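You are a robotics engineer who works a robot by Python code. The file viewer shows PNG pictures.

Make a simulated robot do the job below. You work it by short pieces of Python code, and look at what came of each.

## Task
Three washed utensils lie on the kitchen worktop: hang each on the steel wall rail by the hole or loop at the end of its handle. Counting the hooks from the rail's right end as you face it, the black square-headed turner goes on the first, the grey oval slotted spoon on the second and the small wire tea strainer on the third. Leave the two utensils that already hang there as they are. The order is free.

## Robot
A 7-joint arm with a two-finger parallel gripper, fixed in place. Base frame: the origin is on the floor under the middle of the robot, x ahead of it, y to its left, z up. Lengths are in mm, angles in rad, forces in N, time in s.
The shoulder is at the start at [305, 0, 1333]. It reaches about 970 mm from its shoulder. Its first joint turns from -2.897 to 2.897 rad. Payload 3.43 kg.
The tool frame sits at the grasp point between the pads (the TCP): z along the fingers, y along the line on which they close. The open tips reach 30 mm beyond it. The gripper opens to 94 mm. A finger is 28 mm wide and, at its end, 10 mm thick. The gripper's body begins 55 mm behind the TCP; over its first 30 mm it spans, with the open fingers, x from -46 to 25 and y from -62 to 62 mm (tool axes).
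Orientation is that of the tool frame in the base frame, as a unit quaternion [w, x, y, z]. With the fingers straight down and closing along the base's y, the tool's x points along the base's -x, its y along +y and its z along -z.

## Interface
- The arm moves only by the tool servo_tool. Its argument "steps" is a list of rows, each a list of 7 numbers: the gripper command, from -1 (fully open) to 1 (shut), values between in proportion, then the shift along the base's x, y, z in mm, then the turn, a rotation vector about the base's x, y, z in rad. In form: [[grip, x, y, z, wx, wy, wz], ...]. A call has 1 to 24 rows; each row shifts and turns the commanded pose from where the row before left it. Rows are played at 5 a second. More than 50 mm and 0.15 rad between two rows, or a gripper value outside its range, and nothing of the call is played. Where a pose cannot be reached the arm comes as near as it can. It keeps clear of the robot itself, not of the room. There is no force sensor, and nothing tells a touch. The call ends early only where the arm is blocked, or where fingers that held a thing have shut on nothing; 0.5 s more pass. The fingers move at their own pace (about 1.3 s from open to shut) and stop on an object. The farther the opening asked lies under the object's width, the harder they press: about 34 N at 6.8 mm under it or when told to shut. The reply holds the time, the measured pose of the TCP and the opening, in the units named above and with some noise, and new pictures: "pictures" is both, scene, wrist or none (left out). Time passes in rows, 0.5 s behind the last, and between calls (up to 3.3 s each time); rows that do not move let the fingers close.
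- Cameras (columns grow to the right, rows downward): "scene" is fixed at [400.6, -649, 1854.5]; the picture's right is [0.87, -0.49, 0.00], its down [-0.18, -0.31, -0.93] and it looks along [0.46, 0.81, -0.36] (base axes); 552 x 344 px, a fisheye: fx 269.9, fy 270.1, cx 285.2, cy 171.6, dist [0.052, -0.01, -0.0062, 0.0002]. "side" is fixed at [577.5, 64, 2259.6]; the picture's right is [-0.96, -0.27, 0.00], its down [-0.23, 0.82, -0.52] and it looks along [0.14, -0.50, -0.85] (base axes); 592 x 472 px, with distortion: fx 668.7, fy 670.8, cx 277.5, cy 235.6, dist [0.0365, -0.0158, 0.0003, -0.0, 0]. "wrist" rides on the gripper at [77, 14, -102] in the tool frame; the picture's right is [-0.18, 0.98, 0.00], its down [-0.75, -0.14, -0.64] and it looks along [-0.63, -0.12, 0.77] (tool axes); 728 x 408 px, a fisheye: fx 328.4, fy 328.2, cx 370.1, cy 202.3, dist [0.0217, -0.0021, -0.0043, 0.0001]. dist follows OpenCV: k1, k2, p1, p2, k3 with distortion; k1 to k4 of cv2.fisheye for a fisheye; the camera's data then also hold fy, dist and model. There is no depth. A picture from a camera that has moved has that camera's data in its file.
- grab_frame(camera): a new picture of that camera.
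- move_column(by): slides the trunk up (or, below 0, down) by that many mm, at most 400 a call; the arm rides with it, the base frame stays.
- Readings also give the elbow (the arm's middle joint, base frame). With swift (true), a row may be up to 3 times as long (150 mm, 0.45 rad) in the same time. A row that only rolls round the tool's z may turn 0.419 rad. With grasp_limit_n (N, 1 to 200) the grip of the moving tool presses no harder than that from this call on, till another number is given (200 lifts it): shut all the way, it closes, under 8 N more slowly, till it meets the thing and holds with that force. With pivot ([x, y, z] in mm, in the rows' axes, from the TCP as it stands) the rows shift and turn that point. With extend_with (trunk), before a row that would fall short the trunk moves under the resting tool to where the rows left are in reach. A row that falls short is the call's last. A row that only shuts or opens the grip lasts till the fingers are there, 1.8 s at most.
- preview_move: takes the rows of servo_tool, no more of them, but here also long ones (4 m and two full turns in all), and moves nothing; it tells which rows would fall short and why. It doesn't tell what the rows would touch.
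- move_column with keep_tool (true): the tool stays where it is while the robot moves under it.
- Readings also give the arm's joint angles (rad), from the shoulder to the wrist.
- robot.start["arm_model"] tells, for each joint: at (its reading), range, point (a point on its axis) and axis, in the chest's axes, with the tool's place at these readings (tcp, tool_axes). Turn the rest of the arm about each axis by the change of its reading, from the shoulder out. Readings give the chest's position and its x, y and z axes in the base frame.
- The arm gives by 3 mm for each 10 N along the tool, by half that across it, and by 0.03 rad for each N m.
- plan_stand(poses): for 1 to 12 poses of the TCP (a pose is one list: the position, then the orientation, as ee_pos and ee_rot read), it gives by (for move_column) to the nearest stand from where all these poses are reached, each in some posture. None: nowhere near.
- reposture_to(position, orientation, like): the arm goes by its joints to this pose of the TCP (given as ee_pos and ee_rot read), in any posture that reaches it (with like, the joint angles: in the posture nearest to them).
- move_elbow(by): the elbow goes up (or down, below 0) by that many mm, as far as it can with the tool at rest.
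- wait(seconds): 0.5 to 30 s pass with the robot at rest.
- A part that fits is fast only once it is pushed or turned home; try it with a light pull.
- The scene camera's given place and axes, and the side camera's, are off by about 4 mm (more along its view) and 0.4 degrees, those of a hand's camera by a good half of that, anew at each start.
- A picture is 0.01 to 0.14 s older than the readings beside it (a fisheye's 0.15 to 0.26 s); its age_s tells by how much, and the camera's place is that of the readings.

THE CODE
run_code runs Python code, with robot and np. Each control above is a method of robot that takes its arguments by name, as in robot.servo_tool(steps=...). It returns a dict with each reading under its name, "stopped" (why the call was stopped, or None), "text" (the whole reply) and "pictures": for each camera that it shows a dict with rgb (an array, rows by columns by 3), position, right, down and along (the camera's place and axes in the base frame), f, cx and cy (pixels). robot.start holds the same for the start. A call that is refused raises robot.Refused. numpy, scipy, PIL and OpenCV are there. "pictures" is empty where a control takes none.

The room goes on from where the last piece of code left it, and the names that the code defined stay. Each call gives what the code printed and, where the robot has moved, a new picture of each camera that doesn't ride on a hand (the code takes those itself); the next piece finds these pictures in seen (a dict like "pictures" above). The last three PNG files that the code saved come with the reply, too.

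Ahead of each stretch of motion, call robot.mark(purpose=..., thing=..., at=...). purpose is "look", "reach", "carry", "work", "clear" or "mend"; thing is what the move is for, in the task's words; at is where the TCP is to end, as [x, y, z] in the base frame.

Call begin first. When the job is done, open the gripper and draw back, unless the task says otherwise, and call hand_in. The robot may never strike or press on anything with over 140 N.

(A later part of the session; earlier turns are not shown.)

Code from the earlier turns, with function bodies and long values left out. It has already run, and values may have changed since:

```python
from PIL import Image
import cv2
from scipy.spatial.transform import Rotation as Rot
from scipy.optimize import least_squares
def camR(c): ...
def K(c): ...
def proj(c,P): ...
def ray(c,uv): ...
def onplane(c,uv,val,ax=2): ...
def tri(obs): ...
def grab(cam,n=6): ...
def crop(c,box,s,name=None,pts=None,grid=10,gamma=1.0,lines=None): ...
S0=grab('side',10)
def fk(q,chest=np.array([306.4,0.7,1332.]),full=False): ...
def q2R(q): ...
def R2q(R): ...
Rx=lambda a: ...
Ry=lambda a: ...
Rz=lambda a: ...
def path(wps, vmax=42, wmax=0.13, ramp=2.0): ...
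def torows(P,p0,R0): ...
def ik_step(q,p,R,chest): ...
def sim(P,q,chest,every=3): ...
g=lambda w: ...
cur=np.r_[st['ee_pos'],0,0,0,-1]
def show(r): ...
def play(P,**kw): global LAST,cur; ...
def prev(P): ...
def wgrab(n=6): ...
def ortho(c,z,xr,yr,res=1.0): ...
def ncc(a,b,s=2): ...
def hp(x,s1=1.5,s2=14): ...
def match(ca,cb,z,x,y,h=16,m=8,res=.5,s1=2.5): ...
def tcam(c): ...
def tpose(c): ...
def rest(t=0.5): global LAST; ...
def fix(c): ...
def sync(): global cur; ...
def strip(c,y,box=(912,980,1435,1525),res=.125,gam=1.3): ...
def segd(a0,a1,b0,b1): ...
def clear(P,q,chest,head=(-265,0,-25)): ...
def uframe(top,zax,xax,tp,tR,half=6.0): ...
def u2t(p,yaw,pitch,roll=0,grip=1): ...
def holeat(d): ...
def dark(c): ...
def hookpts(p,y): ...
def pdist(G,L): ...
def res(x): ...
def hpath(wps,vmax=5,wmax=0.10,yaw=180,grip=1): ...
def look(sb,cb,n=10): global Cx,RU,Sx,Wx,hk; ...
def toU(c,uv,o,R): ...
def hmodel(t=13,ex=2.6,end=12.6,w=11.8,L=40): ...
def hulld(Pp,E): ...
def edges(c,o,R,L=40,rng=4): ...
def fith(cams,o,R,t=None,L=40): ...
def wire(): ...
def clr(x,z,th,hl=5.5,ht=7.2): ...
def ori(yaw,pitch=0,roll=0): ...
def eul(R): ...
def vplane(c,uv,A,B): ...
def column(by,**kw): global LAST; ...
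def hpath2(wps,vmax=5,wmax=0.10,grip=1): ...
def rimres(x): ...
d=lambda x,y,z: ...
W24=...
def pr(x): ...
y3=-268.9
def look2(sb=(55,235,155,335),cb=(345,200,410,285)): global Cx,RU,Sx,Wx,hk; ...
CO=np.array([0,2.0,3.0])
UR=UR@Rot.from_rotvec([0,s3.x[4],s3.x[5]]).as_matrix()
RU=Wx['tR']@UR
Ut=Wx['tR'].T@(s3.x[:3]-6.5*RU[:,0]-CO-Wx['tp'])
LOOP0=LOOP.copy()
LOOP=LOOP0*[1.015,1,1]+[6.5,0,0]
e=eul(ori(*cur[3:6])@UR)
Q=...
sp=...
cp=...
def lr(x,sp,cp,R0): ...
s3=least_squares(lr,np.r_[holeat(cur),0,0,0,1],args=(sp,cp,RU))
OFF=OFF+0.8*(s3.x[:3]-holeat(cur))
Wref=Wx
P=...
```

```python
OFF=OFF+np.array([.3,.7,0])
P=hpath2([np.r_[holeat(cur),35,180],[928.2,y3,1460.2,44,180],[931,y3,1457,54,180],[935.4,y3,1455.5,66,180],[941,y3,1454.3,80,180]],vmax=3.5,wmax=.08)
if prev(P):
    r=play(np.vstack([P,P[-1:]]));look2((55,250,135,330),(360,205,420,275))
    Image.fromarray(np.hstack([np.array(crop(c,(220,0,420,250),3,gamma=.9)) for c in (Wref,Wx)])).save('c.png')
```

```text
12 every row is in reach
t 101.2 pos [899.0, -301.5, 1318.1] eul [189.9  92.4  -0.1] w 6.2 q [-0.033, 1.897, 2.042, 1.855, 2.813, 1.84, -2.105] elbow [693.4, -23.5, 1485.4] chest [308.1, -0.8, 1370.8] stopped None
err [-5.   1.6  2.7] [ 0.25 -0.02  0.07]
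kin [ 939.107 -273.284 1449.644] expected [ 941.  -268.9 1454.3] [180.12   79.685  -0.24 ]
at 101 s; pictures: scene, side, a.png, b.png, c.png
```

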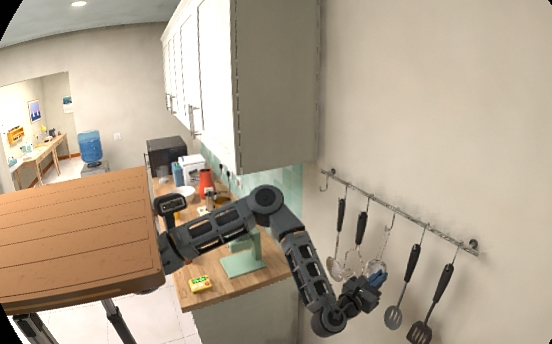

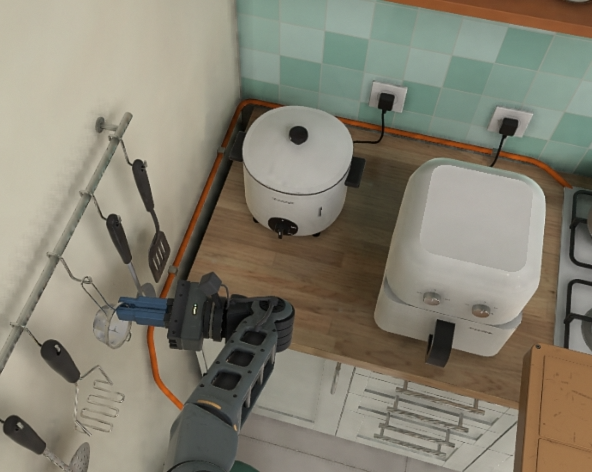

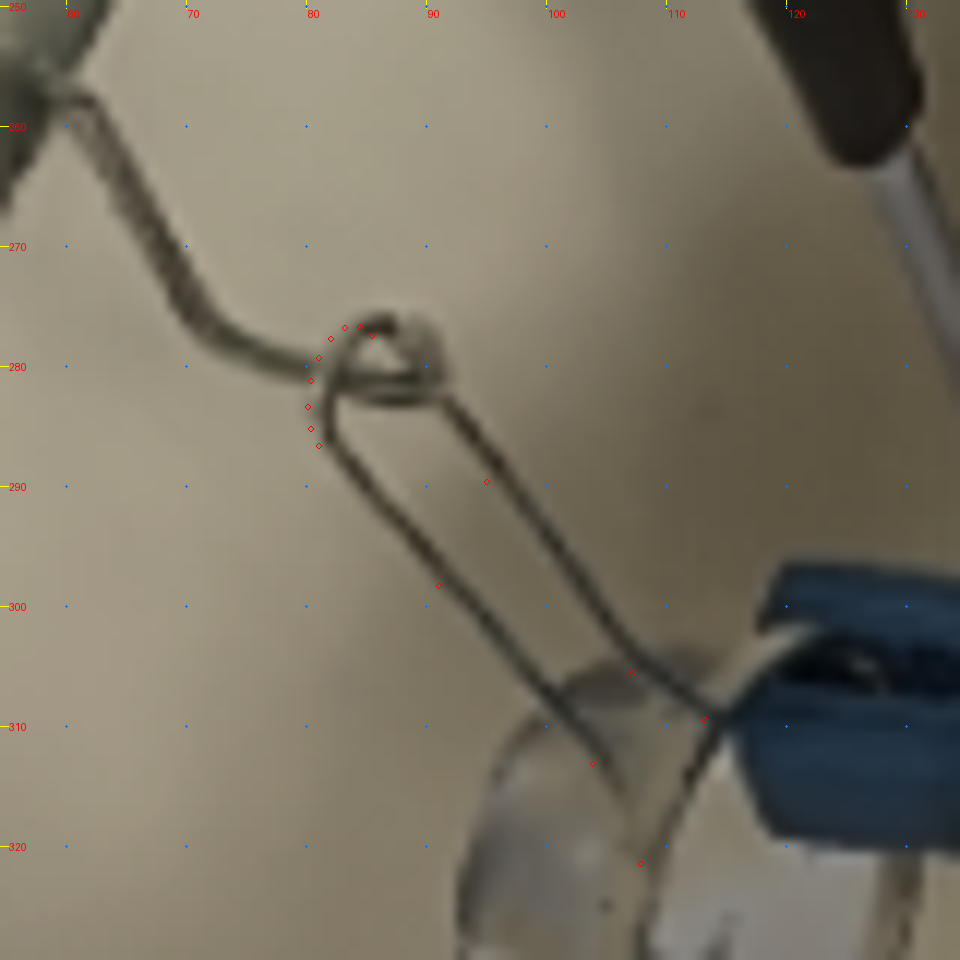

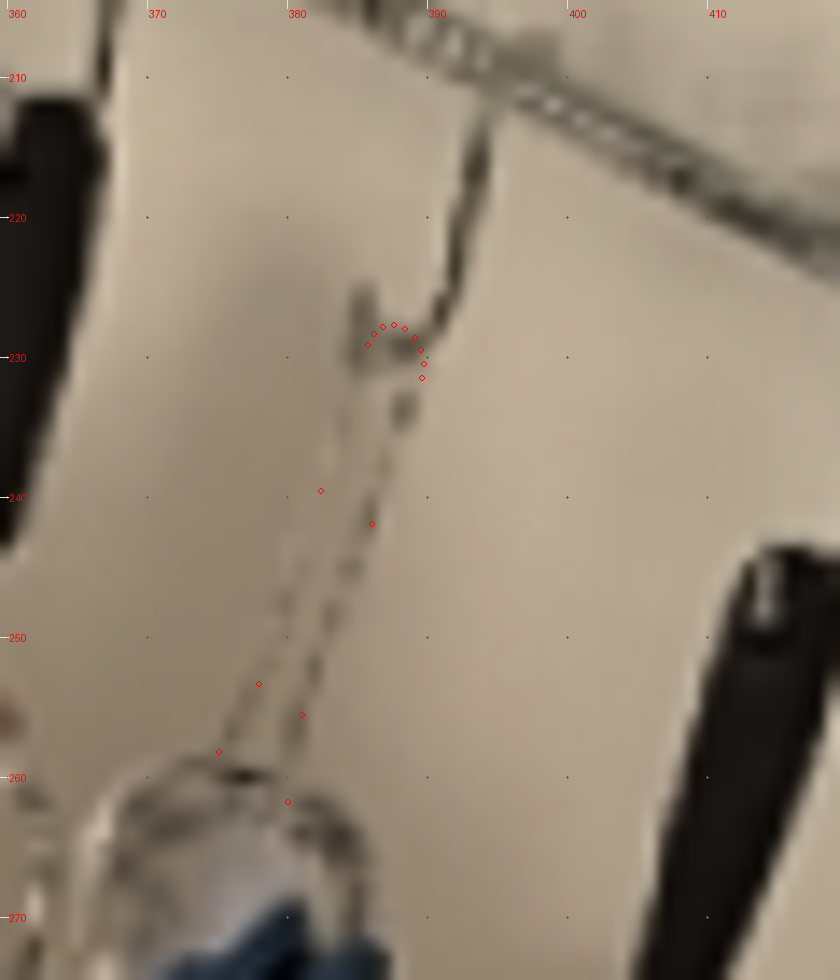

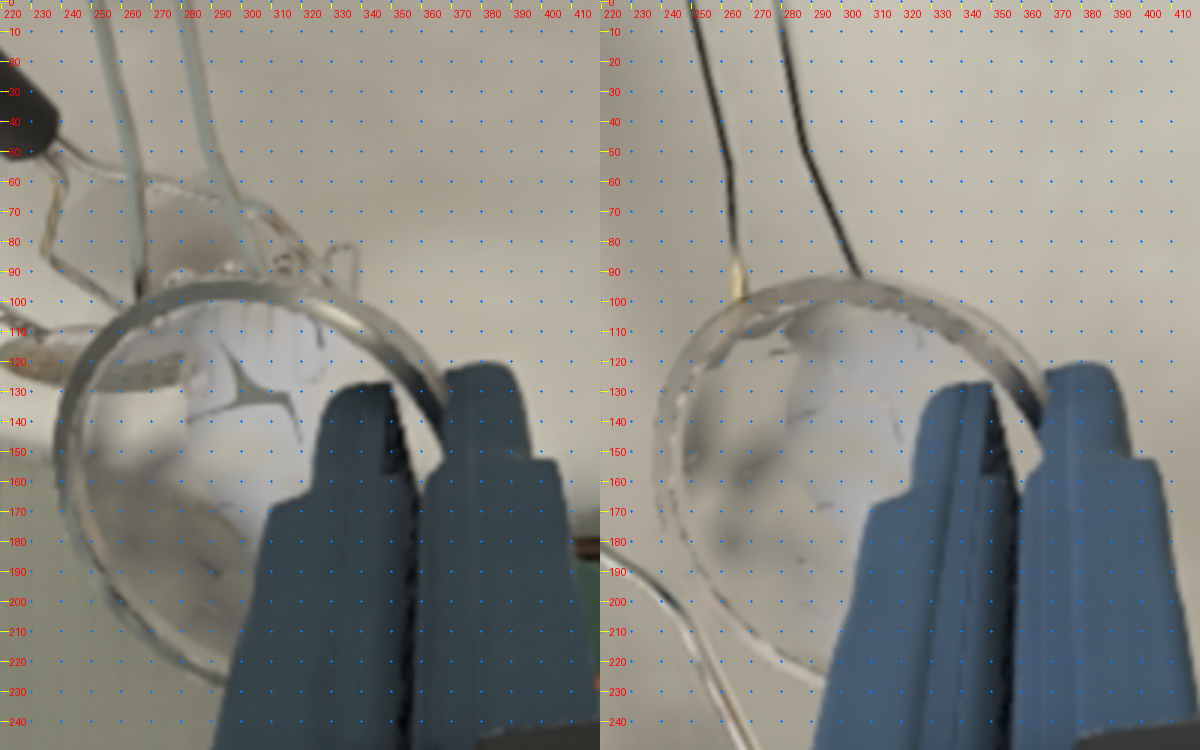

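```python
a=cur.copy();a[0]+=2;a[1]+=.5
b=a.copy();b[6]=g(26);z=ori(*cur[3:6])[:,2]
P=np.vstack([a,b,b,b,path([b,np.r_[b[:3]-45*z,189,90,0,g(26)],[770,-330,1325,180,75,0,-1]],vmax=25)])
if prev(P):
    robot.mark(purpose='clear',thing='small wire tea strainer',at=[770,-330,1325])
    r=play(P);rest(3.0)
    SE=grab('side',8);CE=grab('scene',8);WE=fix(wgrab(3))
    Image.fromarray(np.hstack([np.array(crop(c,(0,100,200,472),4,gamma=.9,grid=0)) for c in (S0,SE)])).save('a.png')
    crop(CE,(310,160,490,344),7,'b.png',grid=0);crop(WE,(0,0,728,408),2,'c.png',grid=0)
```

```text
12 every row is in reach
t 104.5 pos [766.2, -328.8, 1328.1] eul [180.   75.   -0.2] w 94.0 q [-0.051, 1.983, 1.82, 2.189, 2.475, 1.862, -2.128] elbow [678.3, -19.3, 1524.6] chest [307.9, -0.8, 1371.1] stopped None
err [-3.8  1.2  3.1] [ 0.16 -0.05 -0.02]
t 107.5 pos [766.6, -328.5, 1328.4] eul [180.   75.   -0.2] w 94.0 q [-0.052, 1.983, 1.82, 2.187, 2.477, 1.862, -2.126] elbow [678.3, -19.3, 1524.6] chest [307.9, -0.8, 1371.1] stopped None
at 107 s; pictures: scene, side, a.png, b.png, c.png
```

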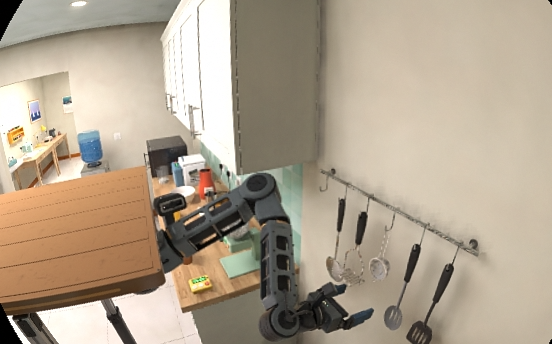

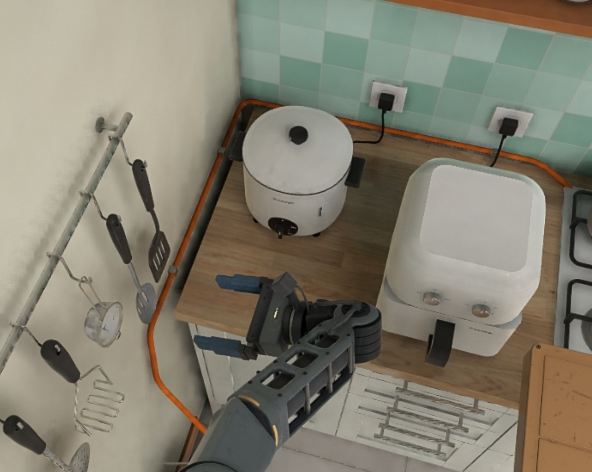

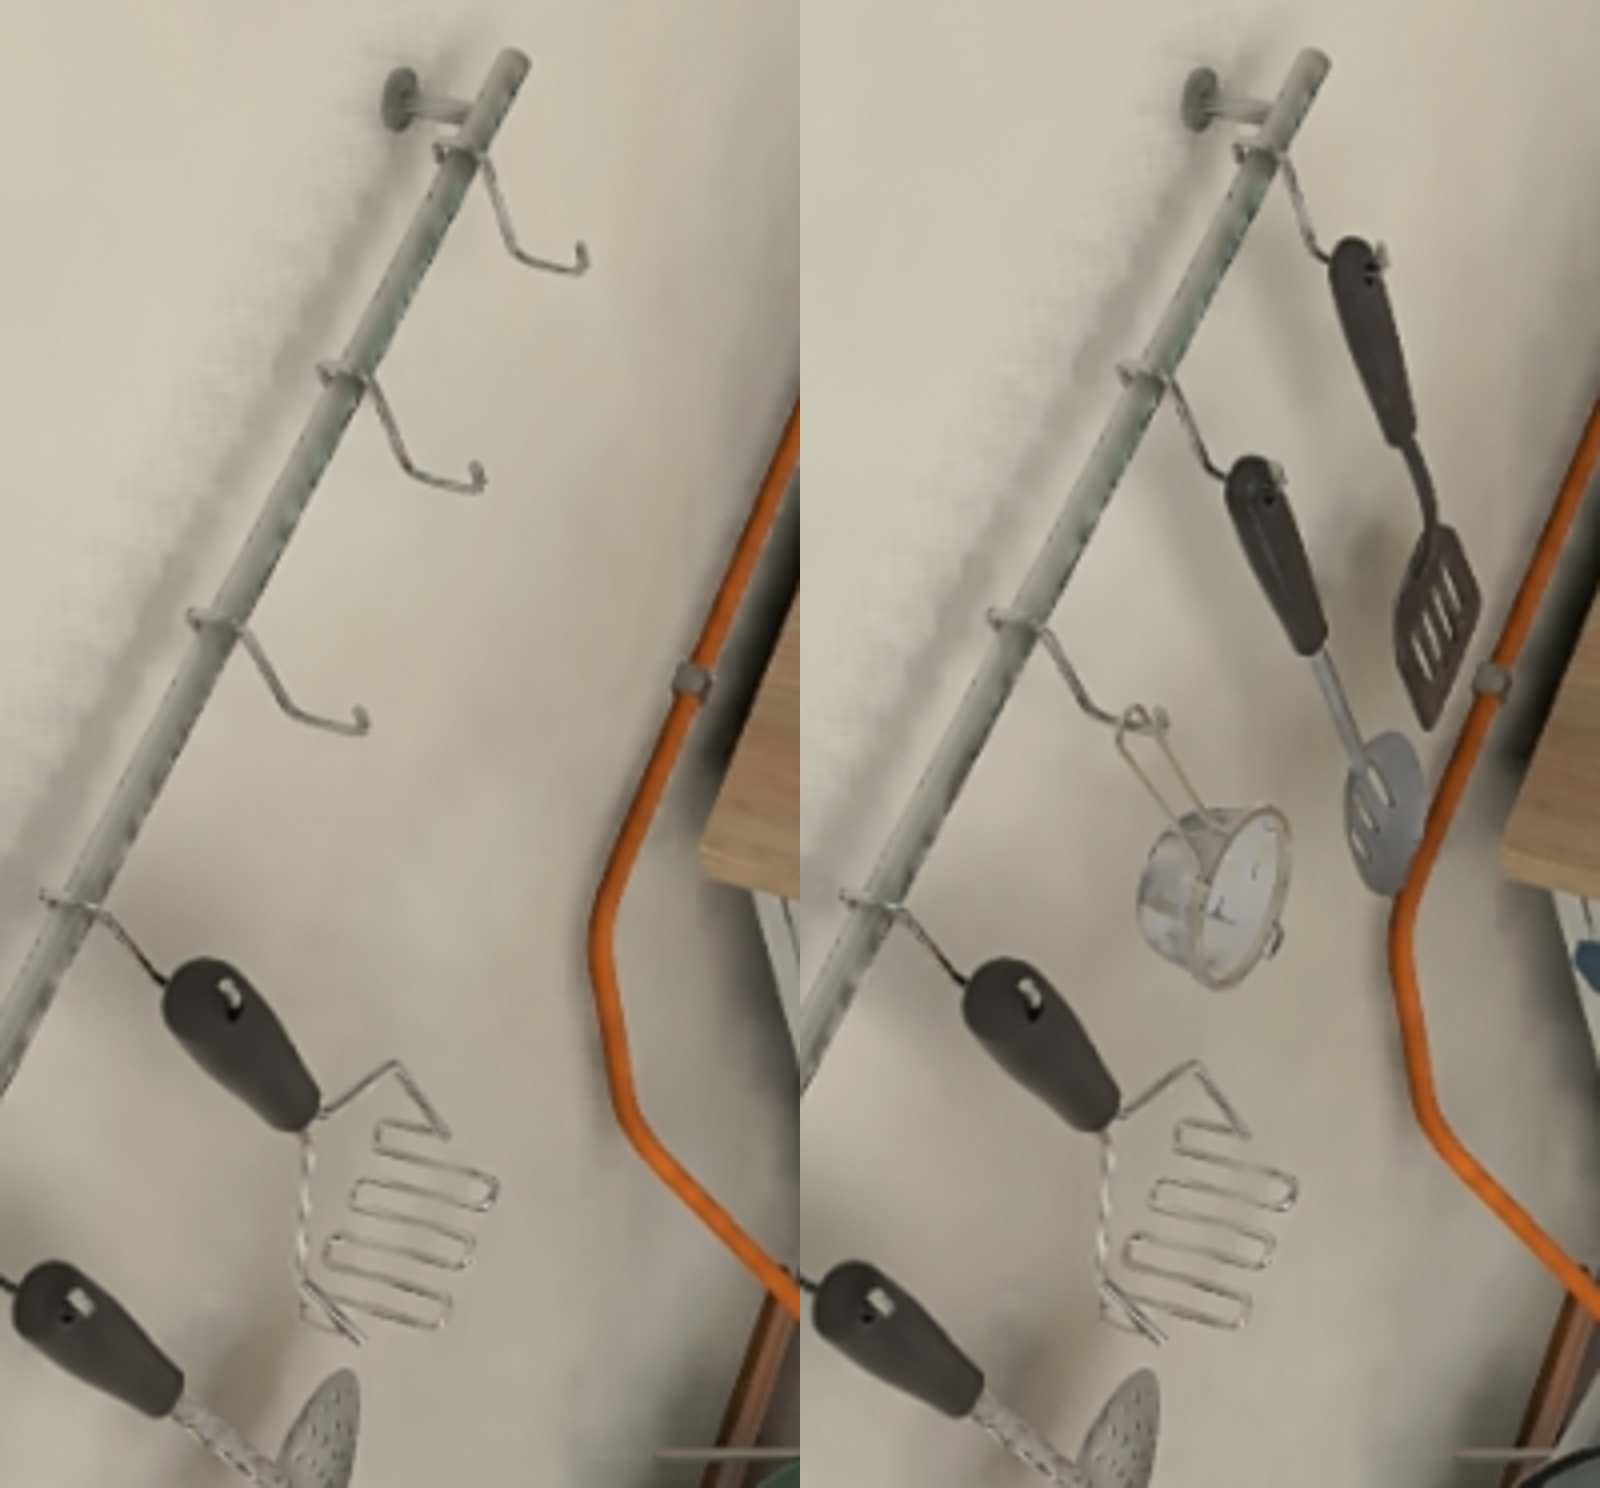

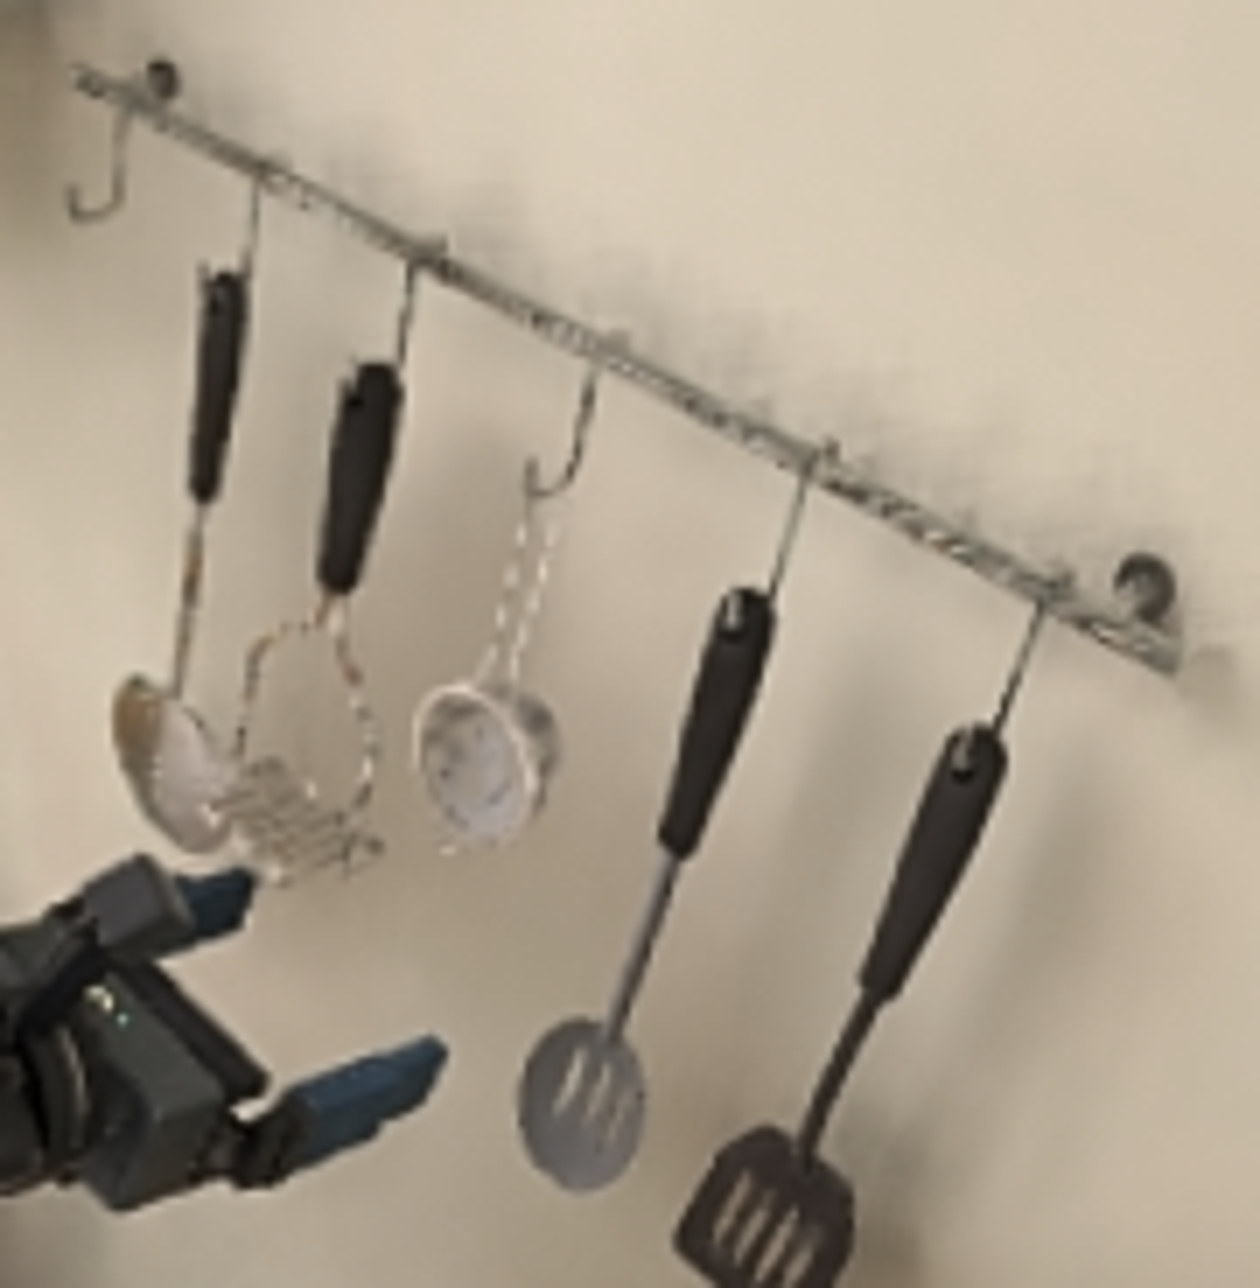

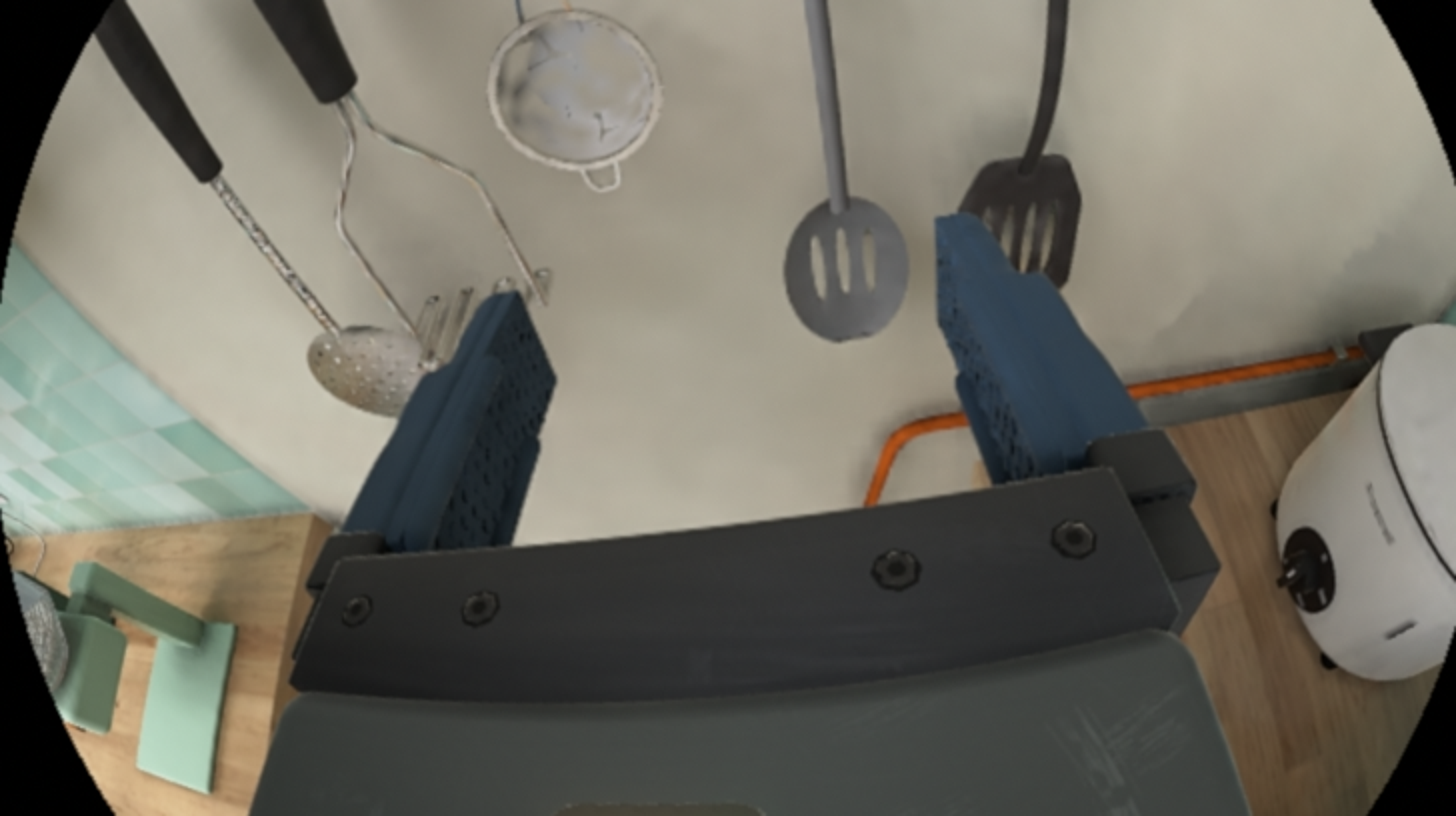

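```python
def shift(a,b,box):
    x0,y0,x1,y1=box;f=lambda c:hp(c['rgb'].mean(2),.7,4)[y0:y1,x0:x1].astype(np.float64)
    return np.round(cv2.phaseCorrelate(f(a),f(b),cv2.createHanningWindow((x1-x0,y1-y0),cv2.CV_64F))[0],2)
rest(2.3);W2E=wgrab(3);S2E=grab('side',6)
print('strainer',shift(WE,W2E,(236,0,344,100)),'spoon',shift(WE,W2E,(384,80,464,180)))
print('cooker dial',shift(S0,S2E,(256,204,320,244)),'fryer',shift(S0,S2E,(416,284,496,348)),'masher',shift(S0,S2E,(32,336,128,444)))
```

```text
t 109.8 pos [766.6, -328.5, 1328.4] eul [180.   75.   -0.2] w 94.0 q [-0.052, 1.983, 1.82, 2.187, 2.477, 1.862, -2.126] elbow [678.3, -19.3, 1524.6] chest [307.9, -0.8, 1371.1] stopped None
strainer [-0.01  0.05] spoon [-0.03  0.04]
cooker dial [ 0.05 -0.02] fryer [ 0.   -0.04] masher [0.02 0.02]
at 110 s; pictures: scene, side
```

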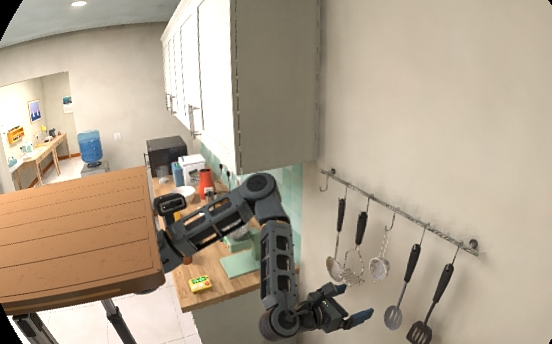

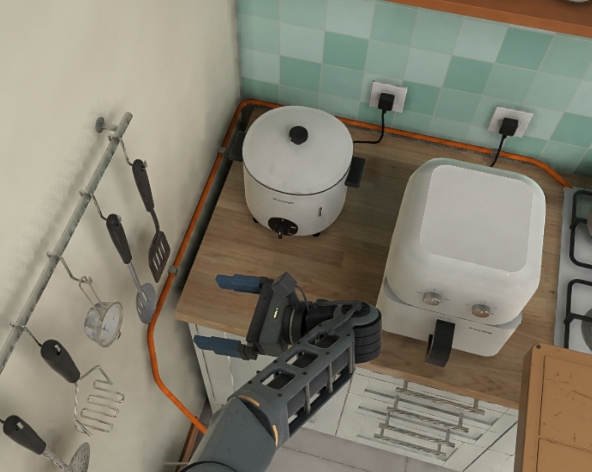

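Request:
hand_in()

```text
Handed in.
```

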